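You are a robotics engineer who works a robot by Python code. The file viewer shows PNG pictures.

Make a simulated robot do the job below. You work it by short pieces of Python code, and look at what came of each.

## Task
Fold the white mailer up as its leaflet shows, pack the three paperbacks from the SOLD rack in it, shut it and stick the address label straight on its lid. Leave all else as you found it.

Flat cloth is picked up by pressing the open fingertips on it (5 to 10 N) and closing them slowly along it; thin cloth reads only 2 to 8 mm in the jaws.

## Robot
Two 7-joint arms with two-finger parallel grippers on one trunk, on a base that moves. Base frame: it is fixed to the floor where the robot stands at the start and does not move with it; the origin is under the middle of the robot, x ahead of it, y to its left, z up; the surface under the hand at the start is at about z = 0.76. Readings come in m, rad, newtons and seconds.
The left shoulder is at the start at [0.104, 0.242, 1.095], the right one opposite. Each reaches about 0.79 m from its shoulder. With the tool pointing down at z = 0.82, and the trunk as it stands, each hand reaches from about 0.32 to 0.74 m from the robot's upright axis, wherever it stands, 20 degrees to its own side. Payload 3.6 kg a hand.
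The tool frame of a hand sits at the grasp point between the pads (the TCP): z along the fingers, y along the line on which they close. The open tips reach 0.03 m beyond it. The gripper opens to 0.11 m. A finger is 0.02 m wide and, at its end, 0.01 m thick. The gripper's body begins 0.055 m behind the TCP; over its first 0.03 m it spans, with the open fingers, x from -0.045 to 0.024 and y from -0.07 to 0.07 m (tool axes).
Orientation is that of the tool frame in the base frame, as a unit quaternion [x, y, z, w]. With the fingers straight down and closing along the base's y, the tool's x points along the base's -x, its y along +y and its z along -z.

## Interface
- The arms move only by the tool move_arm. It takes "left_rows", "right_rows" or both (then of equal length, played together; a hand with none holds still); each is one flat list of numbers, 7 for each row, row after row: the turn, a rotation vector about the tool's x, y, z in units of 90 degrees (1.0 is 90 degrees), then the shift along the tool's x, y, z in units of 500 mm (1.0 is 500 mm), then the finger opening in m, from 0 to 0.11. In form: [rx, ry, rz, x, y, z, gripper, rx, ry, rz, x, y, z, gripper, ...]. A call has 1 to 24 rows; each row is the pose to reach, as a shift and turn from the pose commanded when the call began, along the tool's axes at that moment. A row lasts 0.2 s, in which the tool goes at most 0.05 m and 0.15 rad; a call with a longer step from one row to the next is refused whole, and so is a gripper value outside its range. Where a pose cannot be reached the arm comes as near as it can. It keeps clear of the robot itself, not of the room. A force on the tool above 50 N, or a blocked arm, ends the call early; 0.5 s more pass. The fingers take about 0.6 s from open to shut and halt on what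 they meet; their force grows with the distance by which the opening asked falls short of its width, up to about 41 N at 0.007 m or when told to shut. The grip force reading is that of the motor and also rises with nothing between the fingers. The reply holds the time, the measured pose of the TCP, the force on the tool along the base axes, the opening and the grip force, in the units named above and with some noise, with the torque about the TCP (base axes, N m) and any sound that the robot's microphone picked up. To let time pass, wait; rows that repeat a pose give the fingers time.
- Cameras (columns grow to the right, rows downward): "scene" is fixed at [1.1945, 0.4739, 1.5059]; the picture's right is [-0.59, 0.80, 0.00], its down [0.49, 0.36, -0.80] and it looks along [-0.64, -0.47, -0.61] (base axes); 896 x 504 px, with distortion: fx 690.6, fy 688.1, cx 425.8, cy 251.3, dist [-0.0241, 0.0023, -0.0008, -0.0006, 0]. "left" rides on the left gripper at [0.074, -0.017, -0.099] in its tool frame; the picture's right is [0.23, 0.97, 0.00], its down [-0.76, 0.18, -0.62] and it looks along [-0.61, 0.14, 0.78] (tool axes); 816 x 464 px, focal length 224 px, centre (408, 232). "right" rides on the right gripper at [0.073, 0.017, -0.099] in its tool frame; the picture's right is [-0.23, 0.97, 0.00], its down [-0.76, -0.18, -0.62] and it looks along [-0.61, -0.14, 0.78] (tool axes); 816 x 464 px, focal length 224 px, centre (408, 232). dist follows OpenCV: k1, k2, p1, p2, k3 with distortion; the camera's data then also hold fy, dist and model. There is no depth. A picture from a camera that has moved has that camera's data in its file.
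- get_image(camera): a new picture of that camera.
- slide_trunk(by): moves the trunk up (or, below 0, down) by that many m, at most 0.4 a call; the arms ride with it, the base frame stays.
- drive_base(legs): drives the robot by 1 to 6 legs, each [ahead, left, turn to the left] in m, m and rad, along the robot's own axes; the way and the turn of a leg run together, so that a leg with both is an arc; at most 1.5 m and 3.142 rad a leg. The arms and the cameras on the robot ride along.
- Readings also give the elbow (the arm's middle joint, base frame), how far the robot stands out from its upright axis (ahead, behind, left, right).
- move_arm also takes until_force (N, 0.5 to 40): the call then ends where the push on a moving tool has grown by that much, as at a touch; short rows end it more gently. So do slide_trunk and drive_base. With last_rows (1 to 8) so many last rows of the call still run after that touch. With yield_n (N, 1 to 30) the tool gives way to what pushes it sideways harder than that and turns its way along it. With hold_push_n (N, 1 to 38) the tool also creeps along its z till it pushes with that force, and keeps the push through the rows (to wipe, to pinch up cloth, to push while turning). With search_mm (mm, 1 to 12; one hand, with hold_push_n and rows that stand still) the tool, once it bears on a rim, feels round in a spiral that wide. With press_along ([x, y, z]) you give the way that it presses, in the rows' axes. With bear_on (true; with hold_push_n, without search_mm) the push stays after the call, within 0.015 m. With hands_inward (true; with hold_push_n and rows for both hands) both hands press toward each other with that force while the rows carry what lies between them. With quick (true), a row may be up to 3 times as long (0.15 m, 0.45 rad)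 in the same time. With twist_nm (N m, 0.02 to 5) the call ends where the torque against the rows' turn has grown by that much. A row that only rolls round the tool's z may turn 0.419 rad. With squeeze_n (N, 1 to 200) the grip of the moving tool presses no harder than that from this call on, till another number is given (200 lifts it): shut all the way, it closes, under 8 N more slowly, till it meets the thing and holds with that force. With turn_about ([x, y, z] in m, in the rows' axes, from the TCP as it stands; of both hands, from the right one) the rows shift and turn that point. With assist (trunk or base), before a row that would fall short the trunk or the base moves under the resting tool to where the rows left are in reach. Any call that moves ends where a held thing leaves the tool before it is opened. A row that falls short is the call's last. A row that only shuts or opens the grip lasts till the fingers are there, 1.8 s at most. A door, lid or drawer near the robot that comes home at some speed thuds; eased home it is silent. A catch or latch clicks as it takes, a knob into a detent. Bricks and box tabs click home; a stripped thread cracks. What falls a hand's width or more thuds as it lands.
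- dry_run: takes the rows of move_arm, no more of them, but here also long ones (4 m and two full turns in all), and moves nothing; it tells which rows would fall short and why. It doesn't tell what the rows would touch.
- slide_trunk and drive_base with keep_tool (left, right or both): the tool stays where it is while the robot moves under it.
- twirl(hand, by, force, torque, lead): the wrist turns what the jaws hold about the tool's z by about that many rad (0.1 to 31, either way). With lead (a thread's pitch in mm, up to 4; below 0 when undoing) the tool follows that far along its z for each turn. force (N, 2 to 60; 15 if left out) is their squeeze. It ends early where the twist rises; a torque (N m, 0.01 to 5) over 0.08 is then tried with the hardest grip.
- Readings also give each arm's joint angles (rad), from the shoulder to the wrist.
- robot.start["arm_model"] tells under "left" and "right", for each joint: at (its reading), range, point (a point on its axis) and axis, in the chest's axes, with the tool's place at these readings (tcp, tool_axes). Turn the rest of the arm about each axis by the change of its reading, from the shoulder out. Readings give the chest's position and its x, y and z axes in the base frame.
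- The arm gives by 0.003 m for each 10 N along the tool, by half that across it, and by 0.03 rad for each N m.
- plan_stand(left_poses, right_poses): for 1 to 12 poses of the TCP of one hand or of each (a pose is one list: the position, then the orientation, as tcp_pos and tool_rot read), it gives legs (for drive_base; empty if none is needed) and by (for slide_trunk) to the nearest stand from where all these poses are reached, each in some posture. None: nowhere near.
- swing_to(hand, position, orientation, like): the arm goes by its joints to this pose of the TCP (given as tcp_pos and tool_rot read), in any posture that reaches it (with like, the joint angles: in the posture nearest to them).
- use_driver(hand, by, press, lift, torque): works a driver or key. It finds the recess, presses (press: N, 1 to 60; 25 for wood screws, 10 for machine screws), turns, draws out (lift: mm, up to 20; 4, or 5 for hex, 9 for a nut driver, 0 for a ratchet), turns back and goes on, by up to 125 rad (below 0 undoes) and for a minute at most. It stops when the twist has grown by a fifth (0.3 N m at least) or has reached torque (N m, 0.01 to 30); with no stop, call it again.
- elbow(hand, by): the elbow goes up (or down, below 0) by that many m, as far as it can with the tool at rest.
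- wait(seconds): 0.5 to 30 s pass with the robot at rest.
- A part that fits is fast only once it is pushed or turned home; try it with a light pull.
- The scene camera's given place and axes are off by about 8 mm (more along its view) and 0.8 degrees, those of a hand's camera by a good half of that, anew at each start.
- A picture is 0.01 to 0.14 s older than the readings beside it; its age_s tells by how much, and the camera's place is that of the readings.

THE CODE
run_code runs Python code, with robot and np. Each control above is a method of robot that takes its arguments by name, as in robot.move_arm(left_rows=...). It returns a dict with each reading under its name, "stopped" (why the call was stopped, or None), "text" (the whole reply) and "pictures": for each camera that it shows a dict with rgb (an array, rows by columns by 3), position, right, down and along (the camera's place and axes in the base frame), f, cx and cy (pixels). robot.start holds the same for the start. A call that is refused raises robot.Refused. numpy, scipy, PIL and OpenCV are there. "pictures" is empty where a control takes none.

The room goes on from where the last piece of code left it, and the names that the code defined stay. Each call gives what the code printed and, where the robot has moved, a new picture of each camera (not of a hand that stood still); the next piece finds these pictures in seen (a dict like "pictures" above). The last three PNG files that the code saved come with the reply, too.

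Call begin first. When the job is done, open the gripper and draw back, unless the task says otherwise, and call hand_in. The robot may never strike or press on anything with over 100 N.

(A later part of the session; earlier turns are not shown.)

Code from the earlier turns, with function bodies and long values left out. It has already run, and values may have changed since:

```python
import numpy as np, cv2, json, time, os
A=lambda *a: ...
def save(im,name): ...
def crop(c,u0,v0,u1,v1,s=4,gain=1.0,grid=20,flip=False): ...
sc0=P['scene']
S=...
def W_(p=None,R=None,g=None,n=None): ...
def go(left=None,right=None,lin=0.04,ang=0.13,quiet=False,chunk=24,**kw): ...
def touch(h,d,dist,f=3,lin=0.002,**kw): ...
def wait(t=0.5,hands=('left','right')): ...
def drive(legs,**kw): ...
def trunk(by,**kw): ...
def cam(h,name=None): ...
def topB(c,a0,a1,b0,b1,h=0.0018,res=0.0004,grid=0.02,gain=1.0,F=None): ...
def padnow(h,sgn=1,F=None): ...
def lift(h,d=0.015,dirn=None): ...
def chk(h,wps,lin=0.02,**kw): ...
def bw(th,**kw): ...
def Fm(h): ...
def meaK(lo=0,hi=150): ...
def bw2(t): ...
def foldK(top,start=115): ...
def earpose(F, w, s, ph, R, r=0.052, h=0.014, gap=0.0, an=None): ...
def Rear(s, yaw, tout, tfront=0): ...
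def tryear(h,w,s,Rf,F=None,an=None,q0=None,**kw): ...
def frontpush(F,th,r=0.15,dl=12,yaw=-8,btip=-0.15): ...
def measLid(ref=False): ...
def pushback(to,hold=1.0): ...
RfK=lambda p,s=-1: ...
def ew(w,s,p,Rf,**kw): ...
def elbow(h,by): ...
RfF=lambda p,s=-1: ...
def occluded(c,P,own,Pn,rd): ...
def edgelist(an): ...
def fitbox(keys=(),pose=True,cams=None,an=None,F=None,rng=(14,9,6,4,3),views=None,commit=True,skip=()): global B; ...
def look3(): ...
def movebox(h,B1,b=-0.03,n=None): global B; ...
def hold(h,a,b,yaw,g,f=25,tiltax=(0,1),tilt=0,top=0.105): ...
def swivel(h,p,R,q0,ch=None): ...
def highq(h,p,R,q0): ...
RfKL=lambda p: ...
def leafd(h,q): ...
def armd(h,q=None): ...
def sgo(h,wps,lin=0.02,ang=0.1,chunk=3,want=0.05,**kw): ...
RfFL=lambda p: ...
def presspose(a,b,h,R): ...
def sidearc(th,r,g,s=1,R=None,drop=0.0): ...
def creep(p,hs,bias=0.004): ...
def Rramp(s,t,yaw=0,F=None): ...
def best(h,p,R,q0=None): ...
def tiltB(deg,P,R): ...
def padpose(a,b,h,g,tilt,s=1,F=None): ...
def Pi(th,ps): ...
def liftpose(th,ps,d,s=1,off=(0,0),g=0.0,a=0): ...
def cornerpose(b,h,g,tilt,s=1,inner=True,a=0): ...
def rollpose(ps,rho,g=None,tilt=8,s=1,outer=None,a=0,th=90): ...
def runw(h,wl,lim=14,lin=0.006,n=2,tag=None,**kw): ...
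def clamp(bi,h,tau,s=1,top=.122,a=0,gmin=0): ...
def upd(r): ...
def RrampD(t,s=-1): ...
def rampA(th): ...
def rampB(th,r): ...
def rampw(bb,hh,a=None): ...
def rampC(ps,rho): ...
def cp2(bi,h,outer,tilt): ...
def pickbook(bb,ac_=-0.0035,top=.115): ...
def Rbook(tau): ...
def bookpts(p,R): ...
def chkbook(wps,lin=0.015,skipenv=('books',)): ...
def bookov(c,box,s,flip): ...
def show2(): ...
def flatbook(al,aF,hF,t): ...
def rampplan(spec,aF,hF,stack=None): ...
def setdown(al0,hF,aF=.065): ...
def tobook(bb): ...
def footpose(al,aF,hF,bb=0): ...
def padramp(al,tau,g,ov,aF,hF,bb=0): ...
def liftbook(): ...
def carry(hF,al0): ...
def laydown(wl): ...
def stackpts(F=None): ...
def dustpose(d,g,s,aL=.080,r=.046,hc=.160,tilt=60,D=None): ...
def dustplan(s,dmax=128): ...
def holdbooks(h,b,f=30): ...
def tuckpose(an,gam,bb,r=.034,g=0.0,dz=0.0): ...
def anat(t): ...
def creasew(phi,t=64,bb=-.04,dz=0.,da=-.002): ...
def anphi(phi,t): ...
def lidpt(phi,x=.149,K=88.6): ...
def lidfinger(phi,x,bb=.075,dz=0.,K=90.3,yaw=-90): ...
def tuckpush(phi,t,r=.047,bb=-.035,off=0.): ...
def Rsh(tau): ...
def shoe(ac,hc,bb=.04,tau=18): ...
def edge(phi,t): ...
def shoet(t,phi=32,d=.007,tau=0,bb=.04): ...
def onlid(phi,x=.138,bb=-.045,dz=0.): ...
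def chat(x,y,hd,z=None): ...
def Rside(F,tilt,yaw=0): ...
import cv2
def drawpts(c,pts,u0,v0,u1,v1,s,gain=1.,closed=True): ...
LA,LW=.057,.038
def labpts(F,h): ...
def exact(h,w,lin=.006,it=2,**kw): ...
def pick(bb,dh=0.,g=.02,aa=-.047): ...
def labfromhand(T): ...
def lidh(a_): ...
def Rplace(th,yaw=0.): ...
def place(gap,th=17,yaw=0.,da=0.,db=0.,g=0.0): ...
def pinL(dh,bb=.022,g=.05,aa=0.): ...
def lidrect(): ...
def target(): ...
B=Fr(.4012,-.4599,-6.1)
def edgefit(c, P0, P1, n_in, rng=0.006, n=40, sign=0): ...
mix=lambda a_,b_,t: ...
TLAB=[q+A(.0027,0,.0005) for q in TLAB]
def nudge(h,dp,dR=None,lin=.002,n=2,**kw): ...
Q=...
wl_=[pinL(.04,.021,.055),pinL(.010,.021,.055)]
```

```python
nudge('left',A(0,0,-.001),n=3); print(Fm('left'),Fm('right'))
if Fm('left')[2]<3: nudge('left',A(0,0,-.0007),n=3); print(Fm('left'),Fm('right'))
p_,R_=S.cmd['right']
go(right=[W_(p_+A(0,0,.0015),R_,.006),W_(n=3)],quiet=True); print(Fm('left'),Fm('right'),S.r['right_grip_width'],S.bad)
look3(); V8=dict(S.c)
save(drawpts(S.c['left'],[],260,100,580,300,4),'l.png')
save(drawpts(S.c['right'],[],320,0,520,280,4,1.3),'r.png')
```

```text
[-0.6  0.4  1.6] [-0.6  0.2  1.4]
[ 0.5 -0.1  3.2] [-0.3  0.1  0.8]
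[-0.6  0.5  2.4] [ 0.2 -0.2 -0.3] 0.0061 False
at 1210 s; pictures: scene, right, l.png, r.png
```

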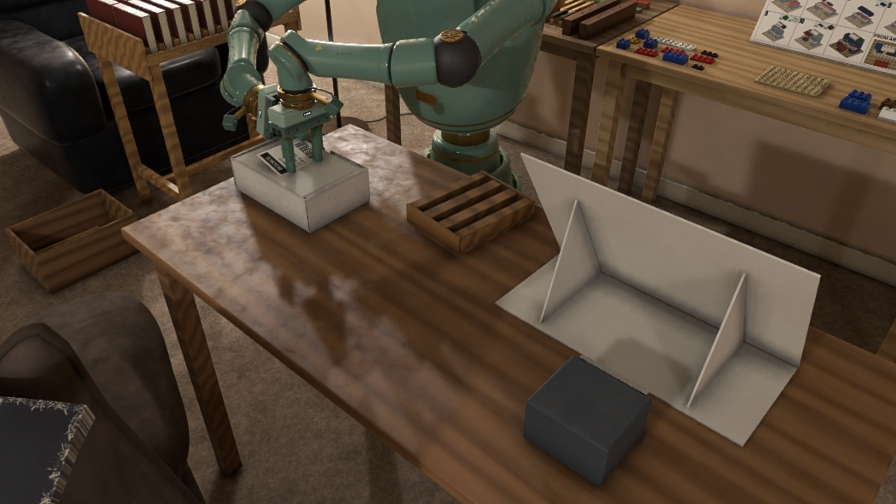

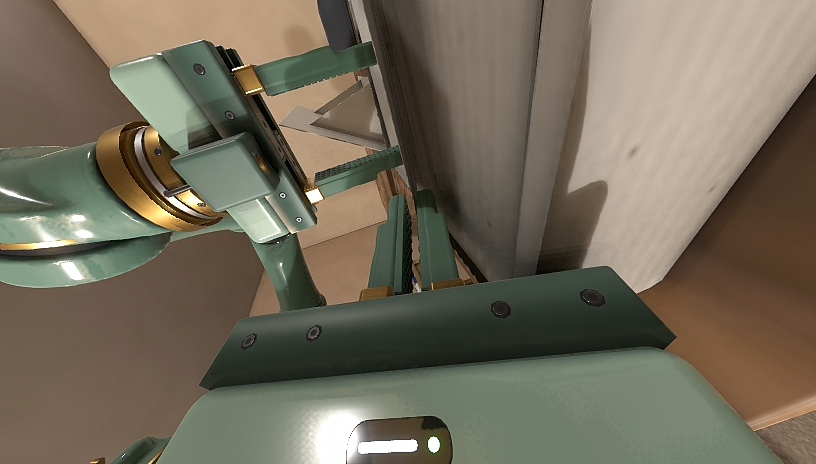

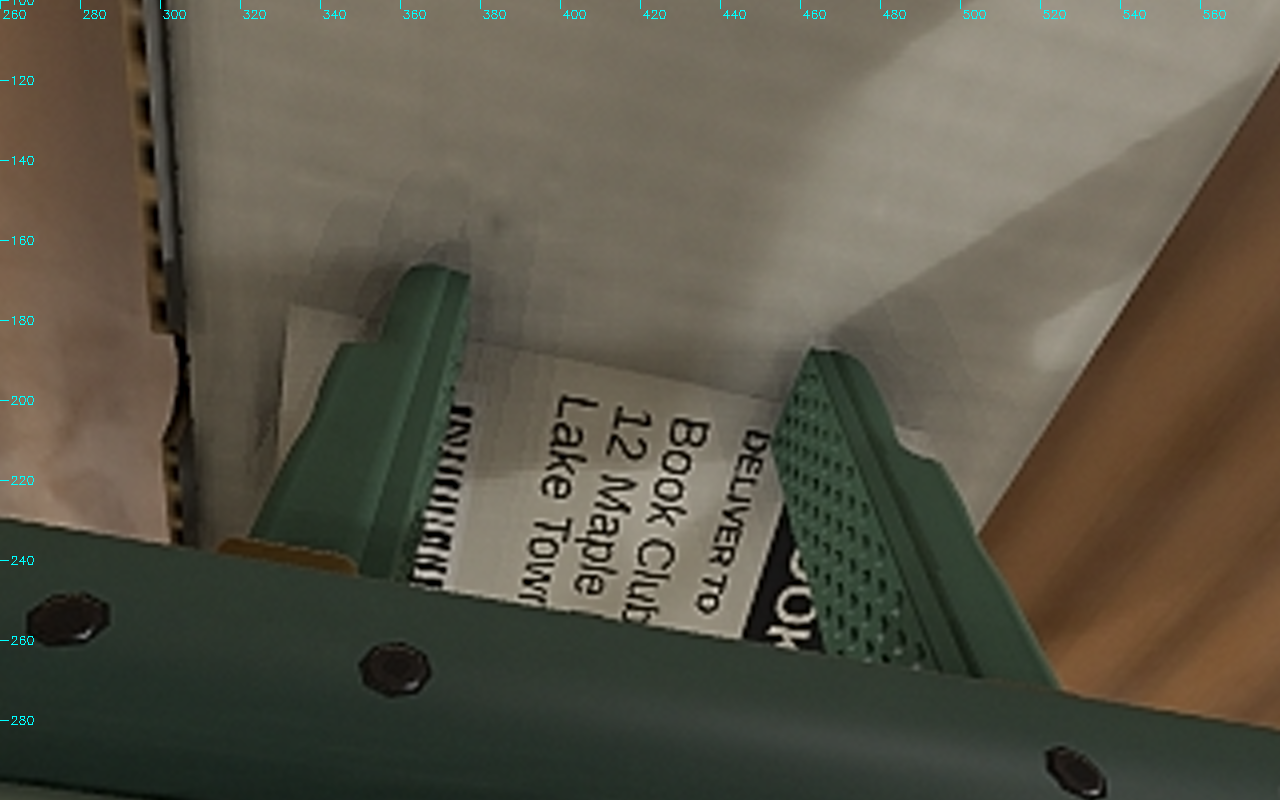

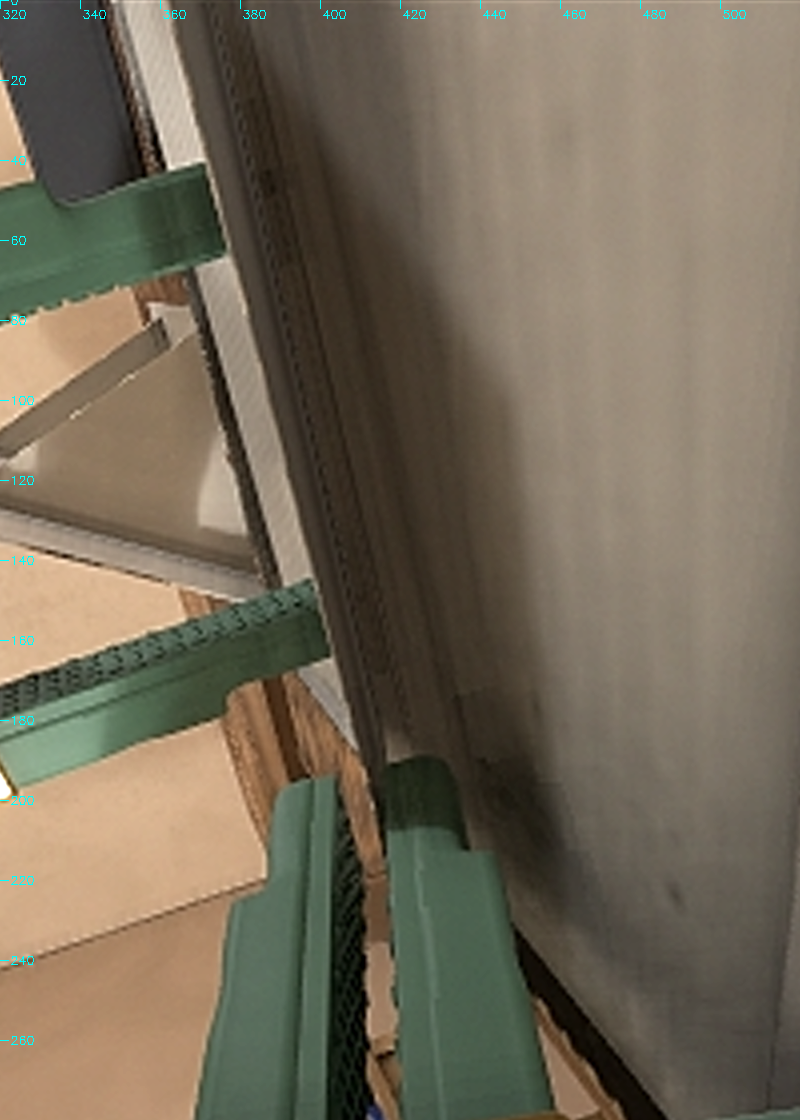

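```python
nudge('left',A(0,0,-.001),n=3); print(Fm('left'),Fm('right'))
p_,R_=S.cmd['right']
go(right=[W_(p_+B.v(0,-.008)+A(0,0,.0005),R_,.006),W_(n=2)],lin=.004,quiet=True); print(Fm('left'),Fm('right'),S.bad)
cl=cam('left'); im1=drawpts(cl,[],260,140,580,280,4)
go(right=[W_(p_+B.v(0,-.035)+A(0,0,.001),R_,.006),W_(n=3)],lin=.007,quiet=True); print(Fm('left'),Fm('right'),S.bad,S.texts[-1])
look3(); V9=dict(S.c)
save(np.vstack([im1,drawpts(S.c['left'],[],260,140,580,280,4)]),'l.png')
```

```text
[-1.3  0.8  4.1] [ 0.1 -0.1 -0.4]
[-0.7  0.5  3.4] [-0.   0.1 -0.6] False
[-0.3  0.   0.1] [-0.1  0.   0.2] False (742.0, ['heard: click, click'])
at 1214 s; pictures: scene, right, l.png
```

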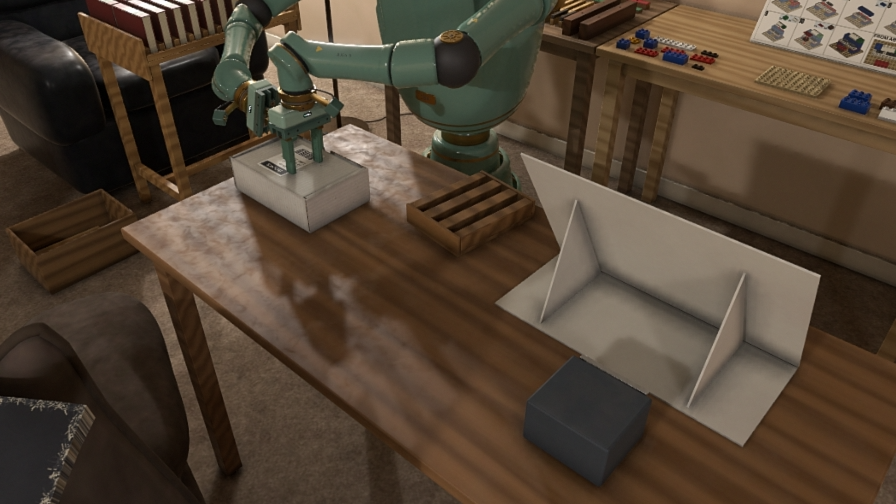

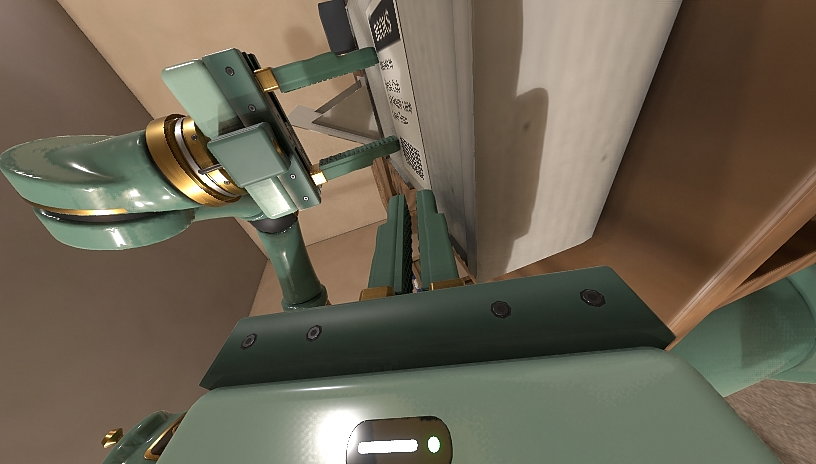

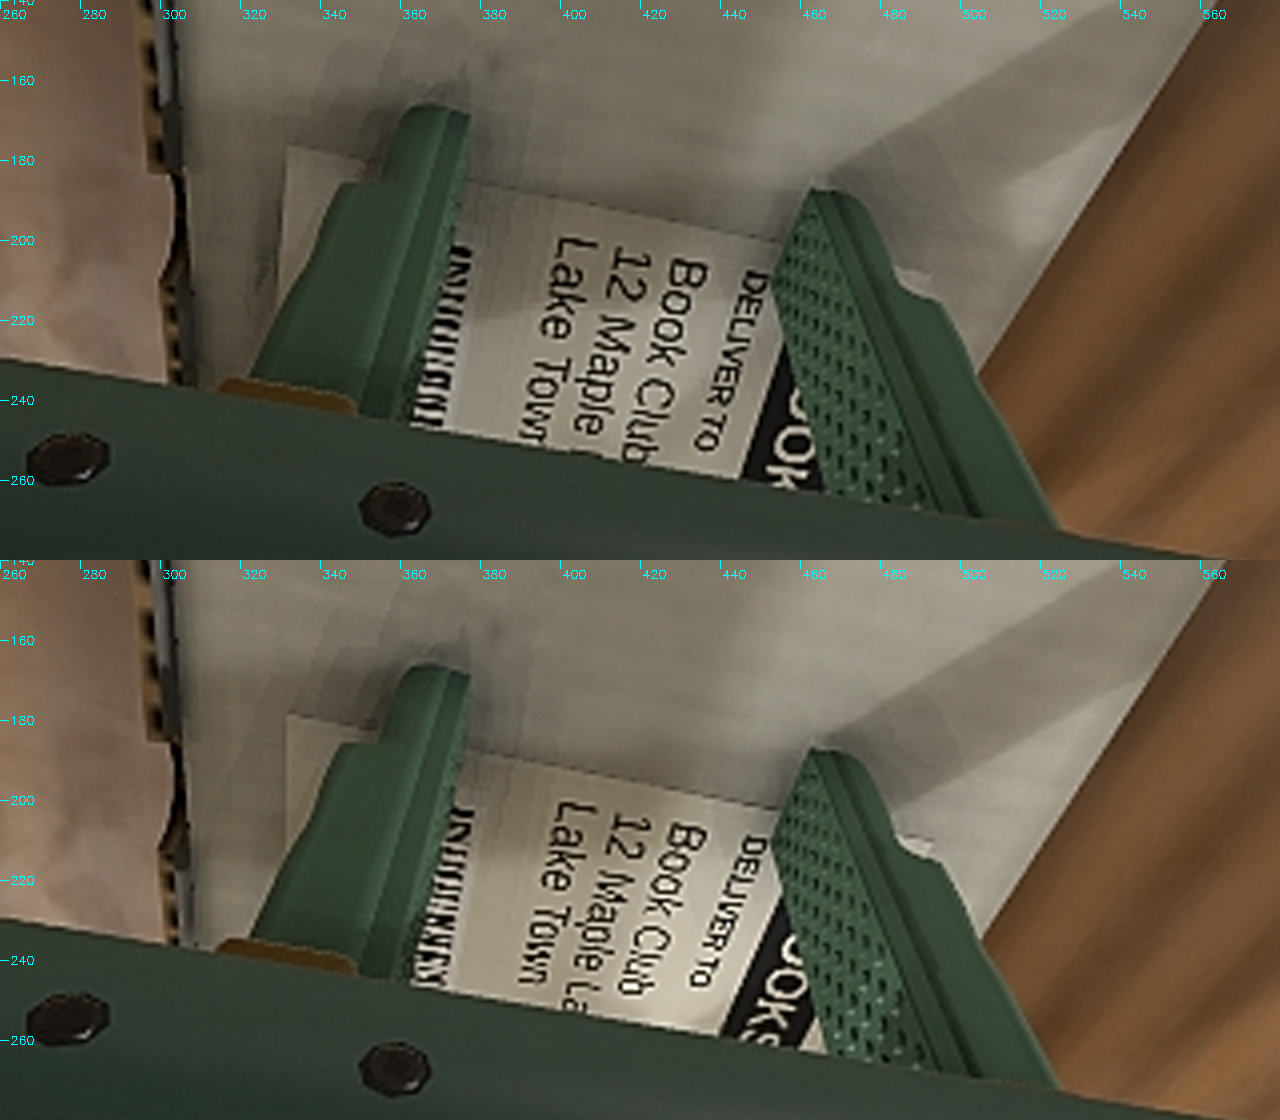

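```python
p_,R_=S.cmd['right']
go(right=[W_(p_+B.v(0,-.04)+A(0,0,.02),R_,.006),W_(p_+B.v(0,-.06)+A(0,0,.06),R_,.02)],lin=.02,quiet=True)
go(left=[pinL(.02,.021,.055),pinL(.09,-.015,.11),W_(n=2)],lin=.02,quiet=True)
look3(); V10=dict(S.c); cl=V10['left']
def labmeas(cl):
    T=[B.p(a_,b_-.019,lidh(a_)-.001) for a_,b_ in ((-LA,-LW),(-LA,LW),(LA,LW),(LA,-LW))]
    # the dark BOOKS bar and the box's edges are the sharpest lines
    h_=lambda a_: lidh(a_)-.001
    print('bar top ',edgefit(cl,B.p(.052,-.045,h_(.05)),B.p(.052,.008,h_(.05)),B.v(1,0),.004,sign=1))
    print('bar low ',edgefit(cl,B.p(.035,-.045,h_(.035)),B.p(.035,.008,h_(.035)),B.v(1,0),.004,sign=-1))
    print('lab left',edgefit(cl,mix(T[1],T[2],.1),mix(T[1],T[2],.9),B.v(0,1),.003))
    print('lab right',edgefit(cl,mix(T[0],T[3],.1),mix(T[0],T[3],.9),B.v(0,1),.003))
    print('lid back',edgefit(cl,B.p(.0756,-.1,.0753),B.p(.0756,.07,.0753),B.v(1,0),.005,sign=-1))
    print('lid right',edgefit(cl,B.p(-.05,-.109,lidh(-.05)),B.p(.07,-.109,lidh(.07)),B.v(0,1),.005,sign=1))
labmeas(cl)
save(topB(cl,-.1,.1,-.13,.13,.072,.00025,.02,F=B),'t.png')
```

```text
bar top  (np.float64(0.31), np.float64(-0.26), 40)
bar low  (np.float64(-0.9), np.float64(-0.14), 40)
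lab left (np.float64(-0.14), np.float64(0.24), 39)
lab right (np.float64(0.77), np.float64(0.45), 40)
lid back (np.float64(-0.05), np.float64(-0.18), 40)
lid right (np.float64(1.22), np.float64(0.15), 40)
at 1217 s; pictures: scene, right, left, t.png
```

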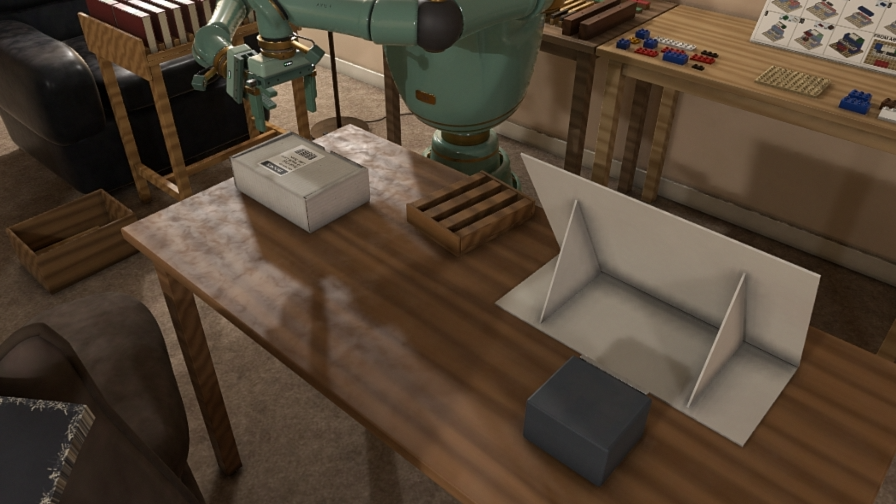

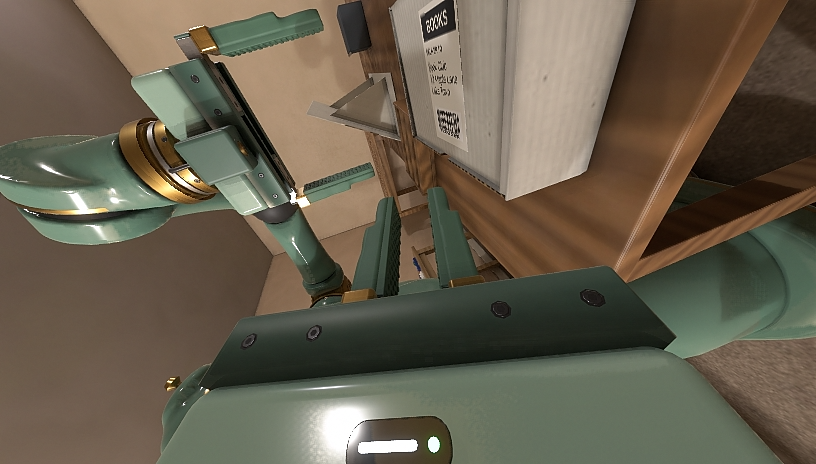

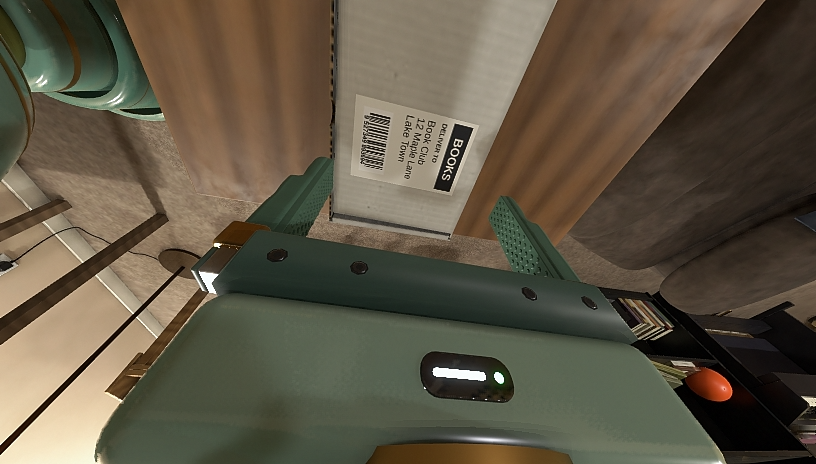

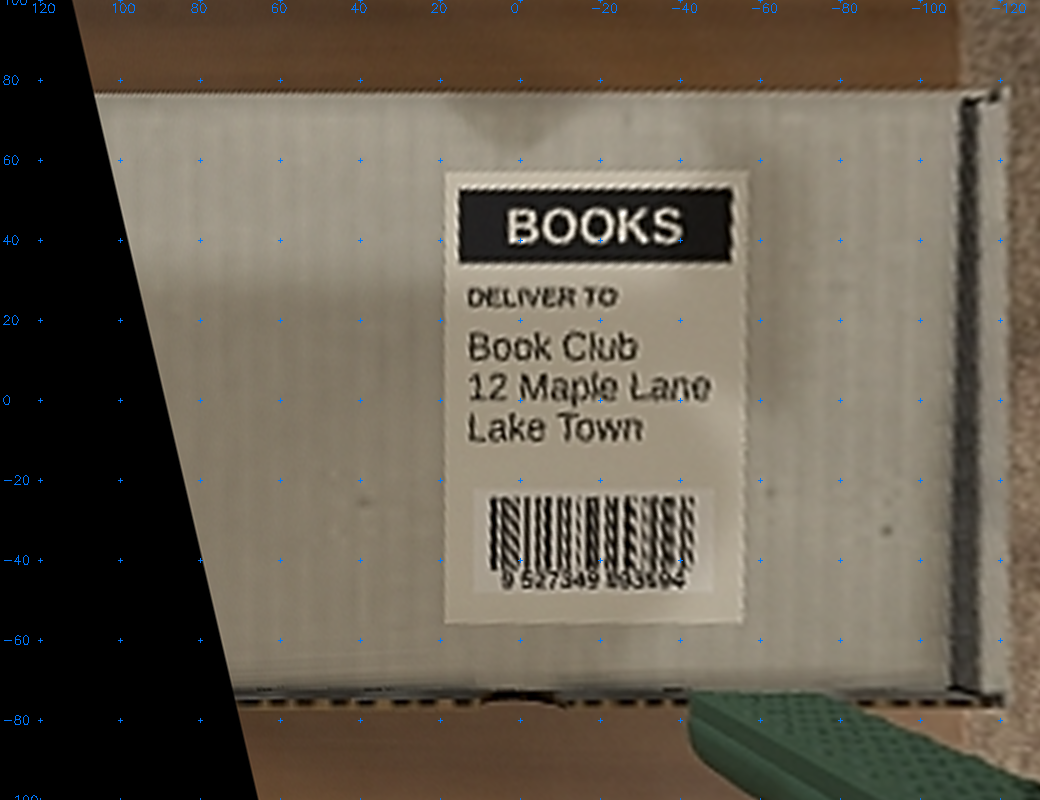

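```python
def press(bb,g,aa=0.,F=10):
    go(left=[pinL(.012,bb,g,aa),W_(n=1)],lin=.015,quiet=True)
    import io,contextlib
    with contextlib.redirect_stdout(io.StringIO()):
        touch('left',A(0,0,-1),.02,f=3,lin=.002)
    for k in range(4):
        f=Fm('left')[2] if k else S.r['left_force'][2]
        if f>F-1.5: break
        nudge('left',A(0,0,-min(.0015,(F-f)*.0003)),n=3)
    go(left=[W_(n=5)],quiet=True)
    print('press',bb,g,padnow('left',-1).round(4),padnow('left',1).round(4),Fm('left'),(np.array(S.r['left_ft_torque'])@B.R).round(2),S.bad)
    go(left=[pinL(.012,bb,g,aa)],lin=.006,quiet=True)
go(left=[pinL(.04,-.019,0.0),W_(n=2)],lin=.02,quiet=True)
press(-.019,0.0)
press(-.019,0.085)
press(-.044,0.085)
press(.006,0.085)
go(left=[pinL(.09,-.015,.11),W_(n=2)],lin=.02,quiet=True)
look3(); cl=S.c['left']; labmeas(cl); print(S.texts[-2:])
save(topB(cl,-.1,.1,-.13,.13,.072,.00025,.02,F=B),'t.png')
```

```text
press -0.019 0.0 [ 0.0015 -0.019   0.0735] [ 0.0015 -0.019   0.0735] [ 0.7 -0.9  9.7] [-0.01 -0.01 -0.01] False
press -0.019 0.085 [-0.0417 -0.0189  0.0723] [ 0.0434 -0.0189  0.0751] [ 0.6 -0.6  9.7] [ 0.03  0.01 -0.02] False
press -0.044 0.085 [-0.0434 -0.0437  0.0723] [ 0.0417 -0.0438  0.0749] [-1.5  1.3  7.9] [0.04 0.   0.01] False
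press 0.006 0.085 [-0.0425  0.0072  0.0718] [0.0425 0.0073 0.0746] [ 1.  -0.5  7.8] [-0.05  0.09  0.  ] False
bar top  (np.float64(2.88), np.float64(-0.35), 38)
bar low  (np.float64(1.47), np.float64(-0.41), 40)
lab left (np.float64(0.19), np.float64(0.43), 35)
lab right (np.float64(0.5), np.float64(0.48), 40)
lid back (np.float64(2.68), np.float64(-0.42), 40)
lid right (np.float64(0.5), np.float64(0.11), 40)
[(654.8, ['heard: click, click']), (742.0, ['heard: click, click'])]
at 1254 s; pictures: scene, t.png
```

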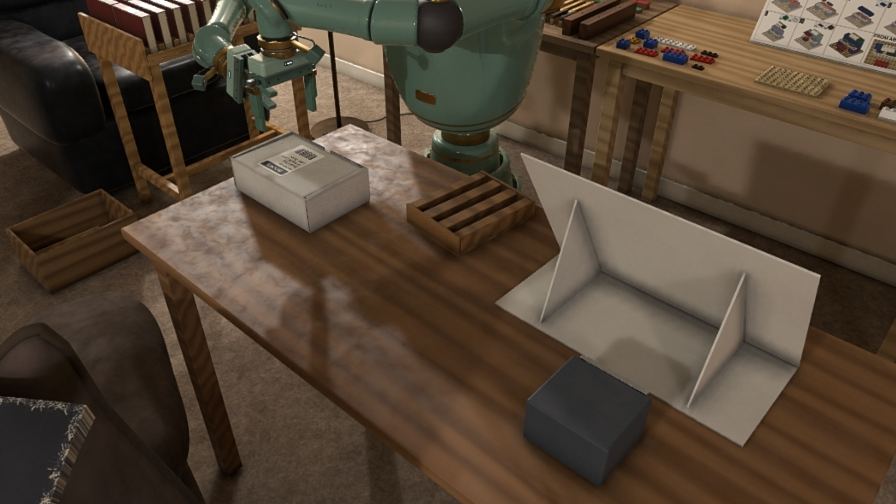

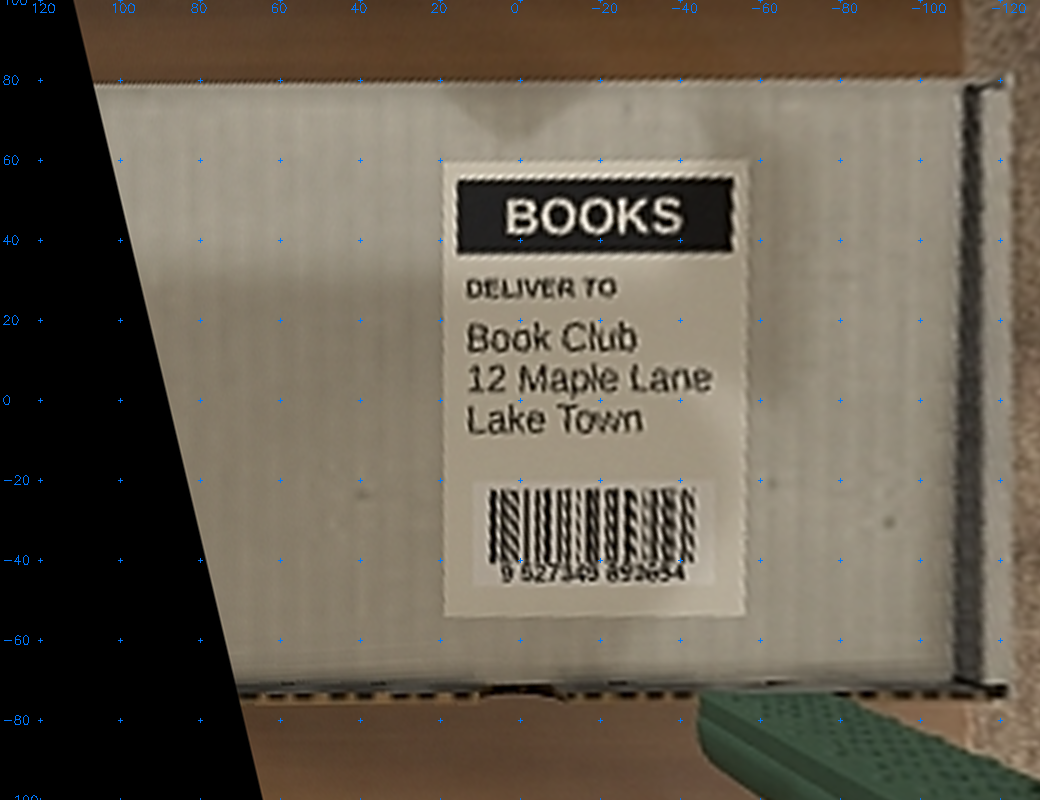

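```python
go(left=[pinL(.04,-.019,0.0),pinL(.012,-.019,0.0),W_(n=2)],lin=.015,quiet=True)
touch('left',A(0,0,-1),.02,f=2.5,lin=.002)
go(left=[W_(n=3)],quiet=True); print(Fm('left'))
if Fm('left')[2]<2: nudge('left',A(0,0,-.0006),n=3); print(Fm('left'))
for k in range(3):
    nudge('left',B.v(0,.002),n=3); print(padnow('left').round(4),Fm('left'))
lift('left',.02)
go(left=[pinL(.09,-.015,.11),W_(n=2)],lin=.02,quiet=True)
look3(); cl=S.c['left']; labmeas(cl)
save(topB(cl,-.1,.1,-.13,.13,.072,.00025,.02,F=B),'t.png')
```

```text
L p [ 0.3979 -0.4785  0.8651] z [ 0.03 -0.01 -1.  ] y [ 0.99 -0.11  0.03] F [-0.2, -0.4, 0.4] w 0.0002 gf 32.0
    stopped in row 8 (left hand): the force on the tool changed by as much as was asked; the commanded pose now lies on the row's line, as far along as the tool got
[-0.   0.2  0.2]
[-0.7  0.7  1. ]
[-0.0009 -0.0164  0.0733] [-0.5 -1.2  1.7]
[-0.0001 -0.016   0.0722] [ 0.1 -1.4  1.7]
[-0.0005 -0.0146  0.0737] [ 0.4 -1.   2.1]
bar top  (np.float64(0.79), np.float64(-0.3), 40)
bar low  (np.float64(-0.57), np.float64(-0.18), 40)
lab left (np.float64(1.01), np.float64(0.26), 35)
lab right (np.float64(1.38), np.float64(0.34), 40)
lid back (np.float64(0.52), np.float64(-0.14), 40)
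lid right (np.float64(1.45), np.float64(0.09), 40)
at 1264 s; pictures: scene, t.png
```

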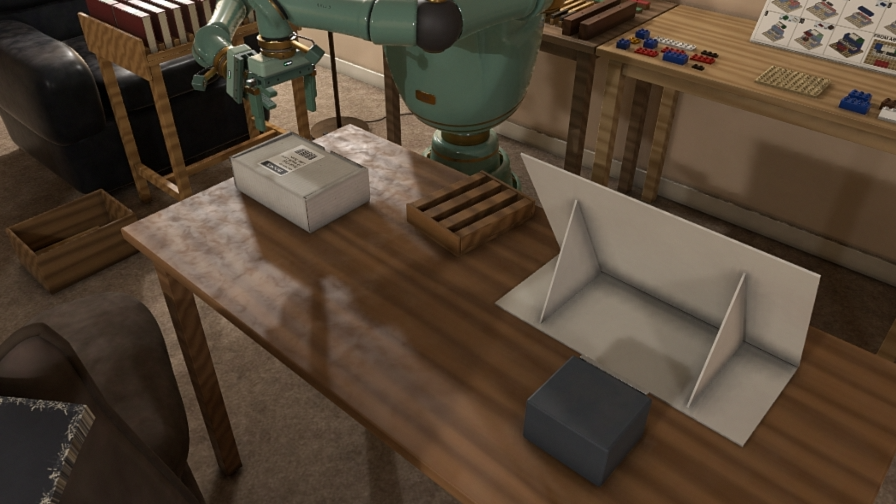

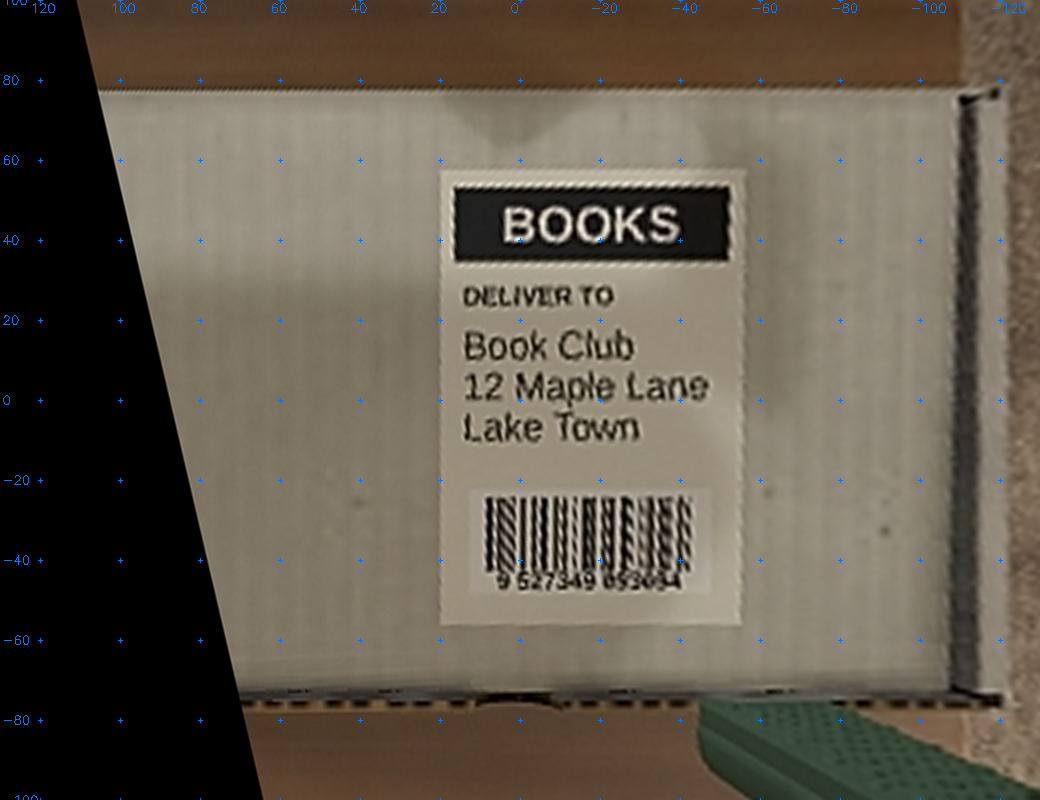

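```python
pL,RL_=S.cmd['left']; pR,RR_=S.cmd['right']
wl_=[W_(A(.38,-.30,1.05),RL_,.08)]; wr_=[W_(A(.33,-.62,1.03),RR_,.08)]
chk('left',wl_,lim=.03); chk('right',wr_,lim=.03)
go(right=wr_,lin=.03); sgo('left',wl_,lin=.03)
trunk(.10)
drive([[-.12,0,0]])
wait(8)
look3(); fitbox(('K','lid'),rng=(4,3),commit=False)
now=S.c['scene']
g0=cv2.cvtColor(sc0['rgb'],cv2.COLOR_RGB2GRAY).astype(np.float32); g1=cv2.cvtColor(now['rgb'],cv2.COLOR_RGB2GRAY).astype(np.float32)
g1*=np.median(g0)/np.median(g1)
mixim=np.clip(np.dstack([g0,g1,g1])*1.3,0,255).astype(np.uint8)
save(cv2.resize(mixim,None,fx=1.8,fy=1.8),'c.png')
save(crop(now,215,110,395,240,7),'s.png'); print(S.texts)
```

```text
left ik 0.000 margin 0.38 | 
right ik 0.000 margin 0.61 | 
R p [ 0.3303 -0.6209  1.0278] z [ 0.12  0.95 -0.3 ] y [-0.01 -0.3  -0.96] F [0.4, -0.7, 0.9] w 0.0797 gf 0.1
arm clearance 201 190 194
L p [ 0.3829 -0.3026  1.0491] z [ 0.03 -0.   -1.  ] y [ 0.99 -0.1   0.03] F [0.4, 0.7, 0.6] w 0.0801 gf 0.0
L p [ 0.3806 -0.3018  1.1486] z [ 0.03 -0.   -1.  ] y [ 0.99 -0.11  0.03] F [-0.1, 0.1, -0.4] w 0.0801 gf 0.1
R p [ 0.3301 -0.6206  1.1262] z [ 0.11  0.95 -0.29] y [-0.01 -0.29 -0.96] F [0.3, 0.2, 0.0] w 0.0797 gf 0.0
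left [1.958, 0.539, -1.618, 1.545, 2.464, -2.037, 0.068] elbow [0.2109, -0.0659, 1.3045]
right [1.066, 1.014, -0.89, 1.772, -1.101, 1.176, 0.099] elbow [0.0499, -0.9297, 1.1383]
base [-0.1407, -0.4254, -0.052] chest [-0.0995, -0.4254, 1.2298] travel [-0.344, 0.419] out [0.575, 0.319, 0.443, 0.571]
L p [ 0.257  -0.2939  1.1504] z [ 0.03 -0.   -1.  ] y [ 0.99 -0.1   0.03] F [0.7, 0.6, -0.1] w 0.0801 gf 0.1
R p [ 0.209  -0.6126  1.128 ] z [ 0.11  0.95 -0.29] y [-0.01 -0.29 -0.96] F [-0.2, 0.8, 0.0] w 0.0797 gf 0.0
left [1.958, 0.541, -1.618, 1.546, 2.464, -2.037, 0.07] elbow [0.0904, -0.0584, 1.3045]
right [1.068, 1.014, -0.892, 1.77, -1.103, 1.176, 0.099] elbow [-0.068, -0.9215, 1.1372]
base [-0.2634, -0.4153, -0.05] chest [-0.2219, -0.4191, 1.2302] travel [-0.344, 0.42] out [0.575, 0.324, 0.443, 0.571]
L p [ 0.2565 -0.2939  1.1508] z [ 0.03 -0.   -1.  ] y [ 0.99 -0.1   0.03] F [-0.6, -0.9, -0.6] w 0.0801 gf 0.0
R p [ 0.2086 -0.6126  1.1284] z [ 0.11  0.95 -0.29] y [-0.01 -0.29 -0.96] F [-0.5, 0.7, -0.6] w 0.0797 gf 0.1
fit (0.4015 -0.4602 -6.1) {'K': 91.0, 'lid': 89.5} n 589 med 0.21
[(654.8, ['heard: click, click']), (742.0, ['heard: click, click'])]
at 1280 s; pictures: scene, right, left, c.png, s.png
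```

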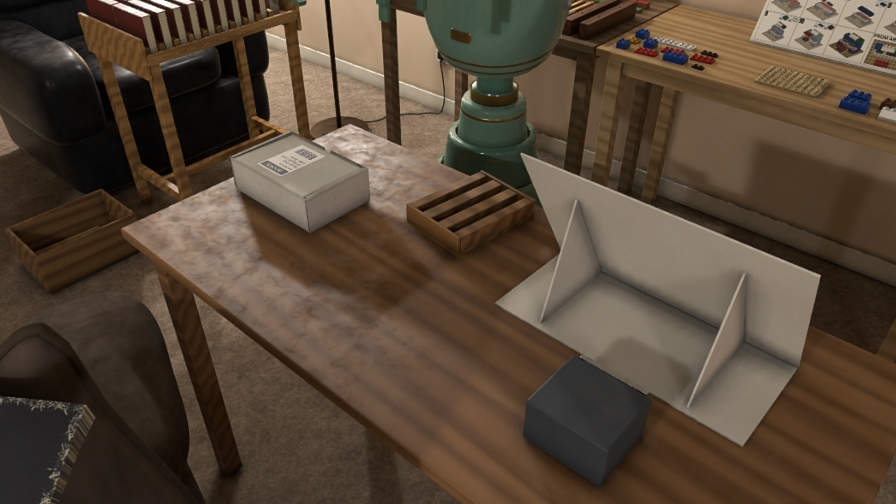

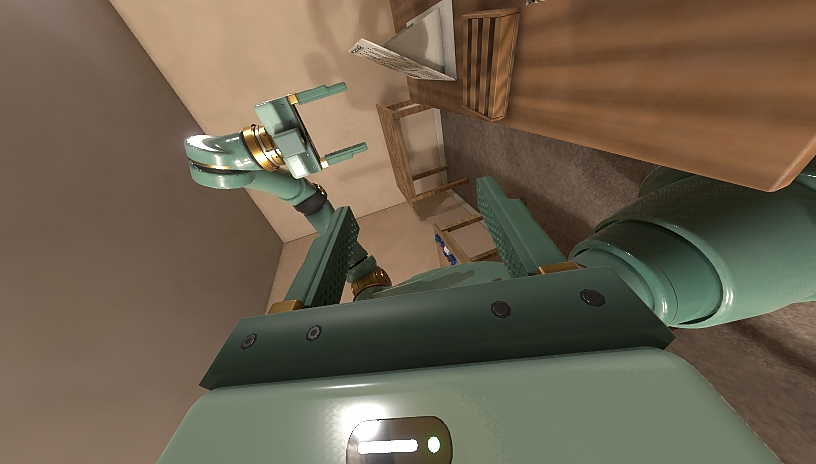

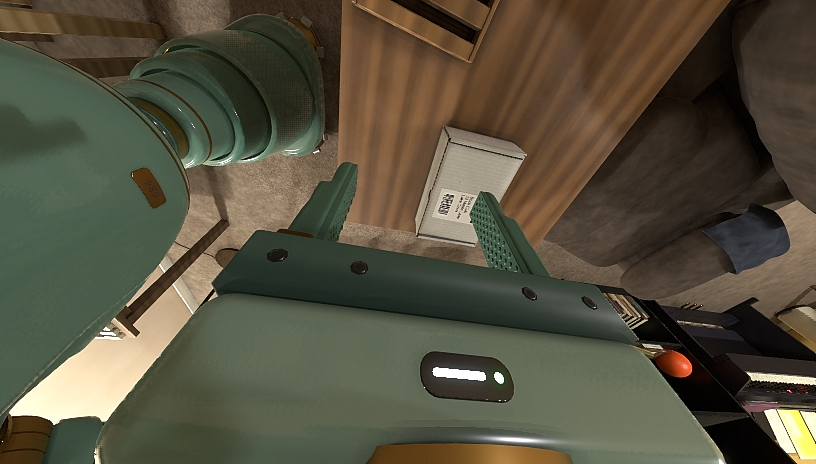

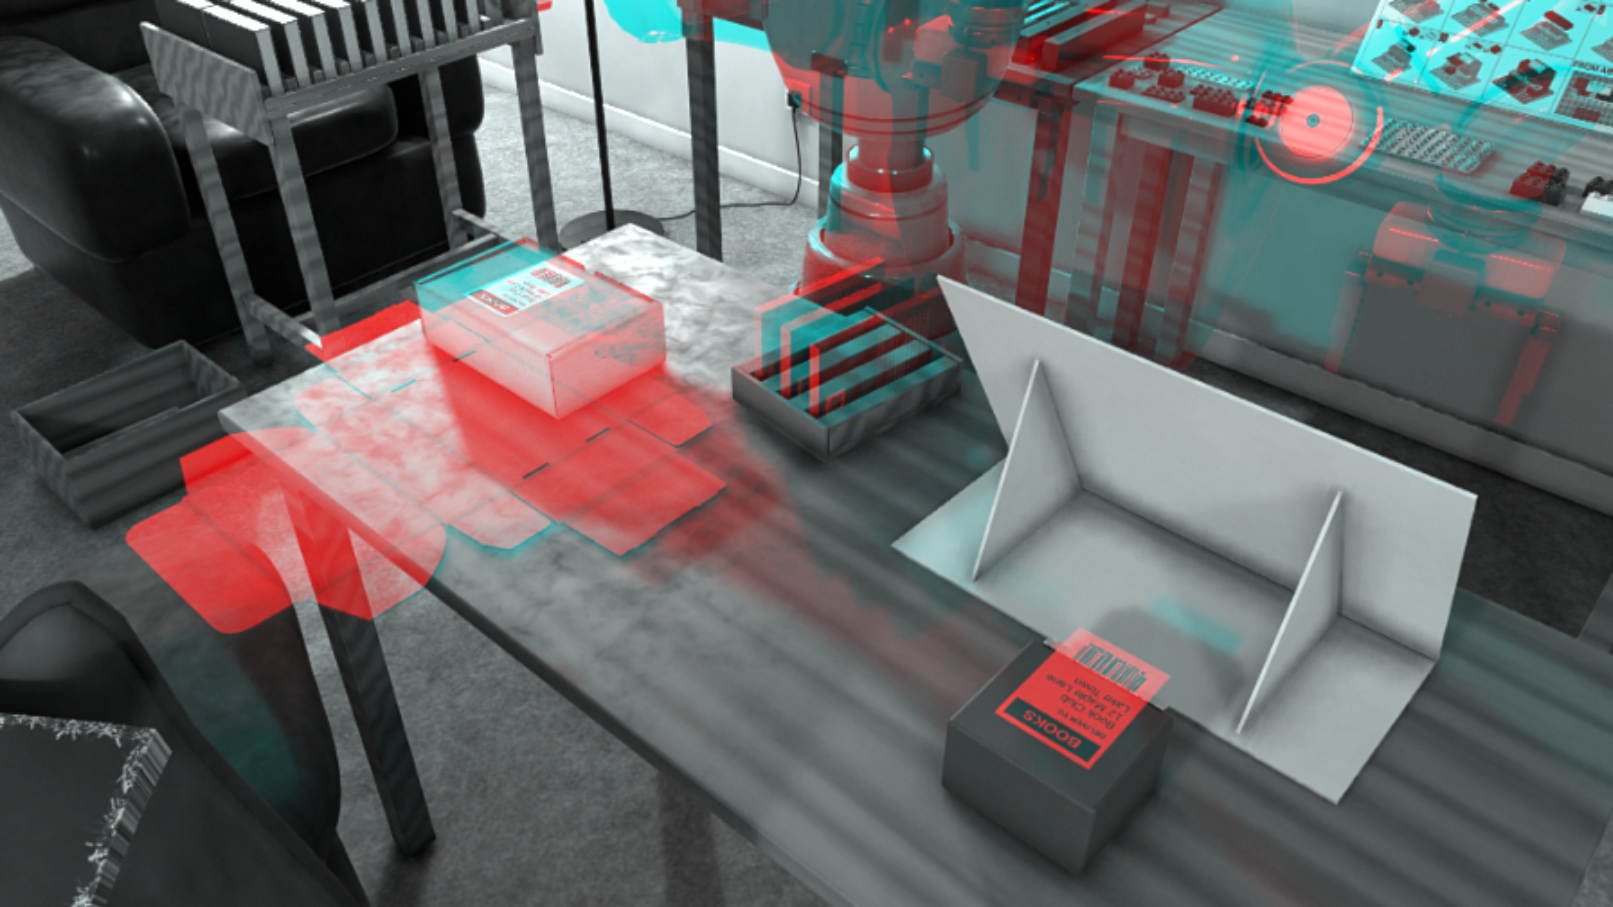

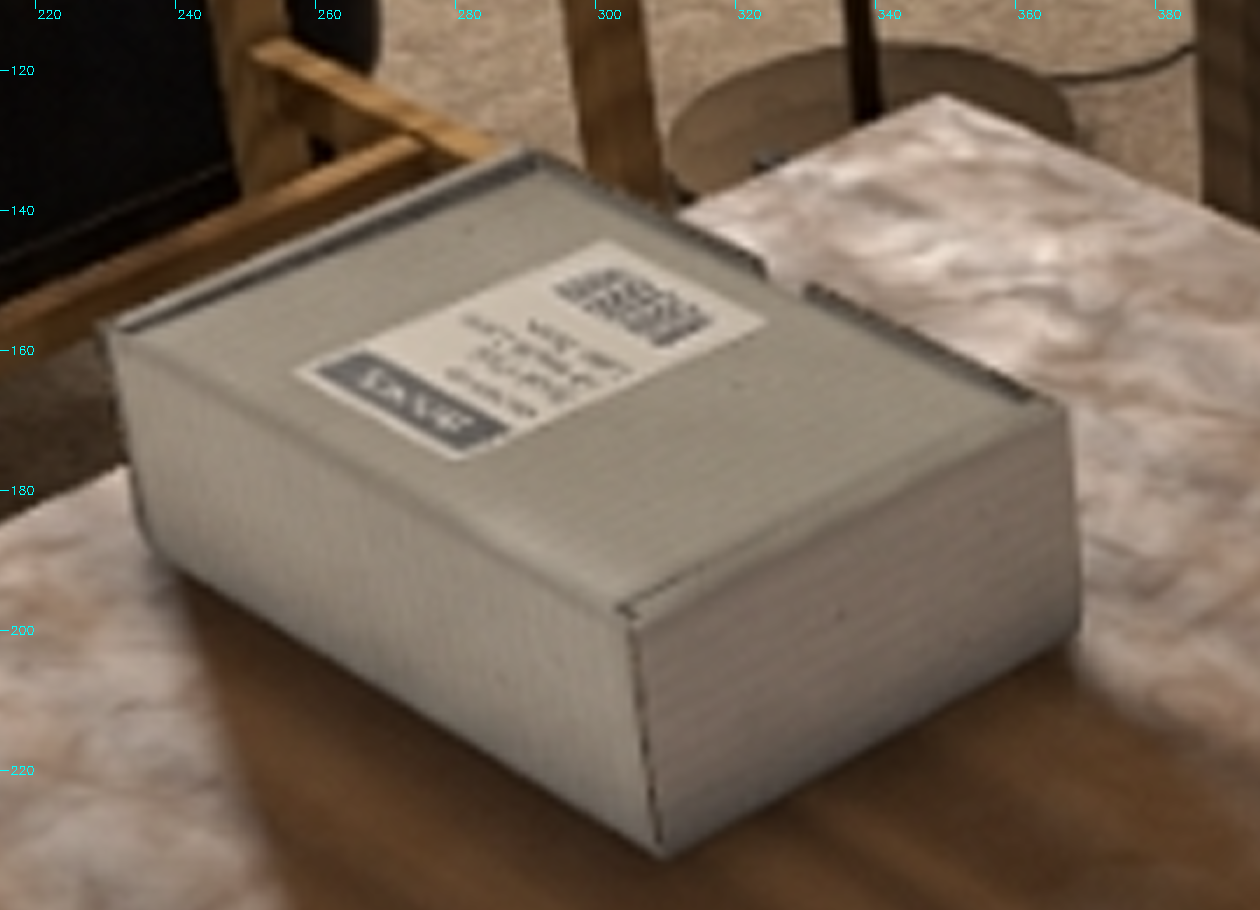

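Request:
hand_in()

```text
Handed in.
```

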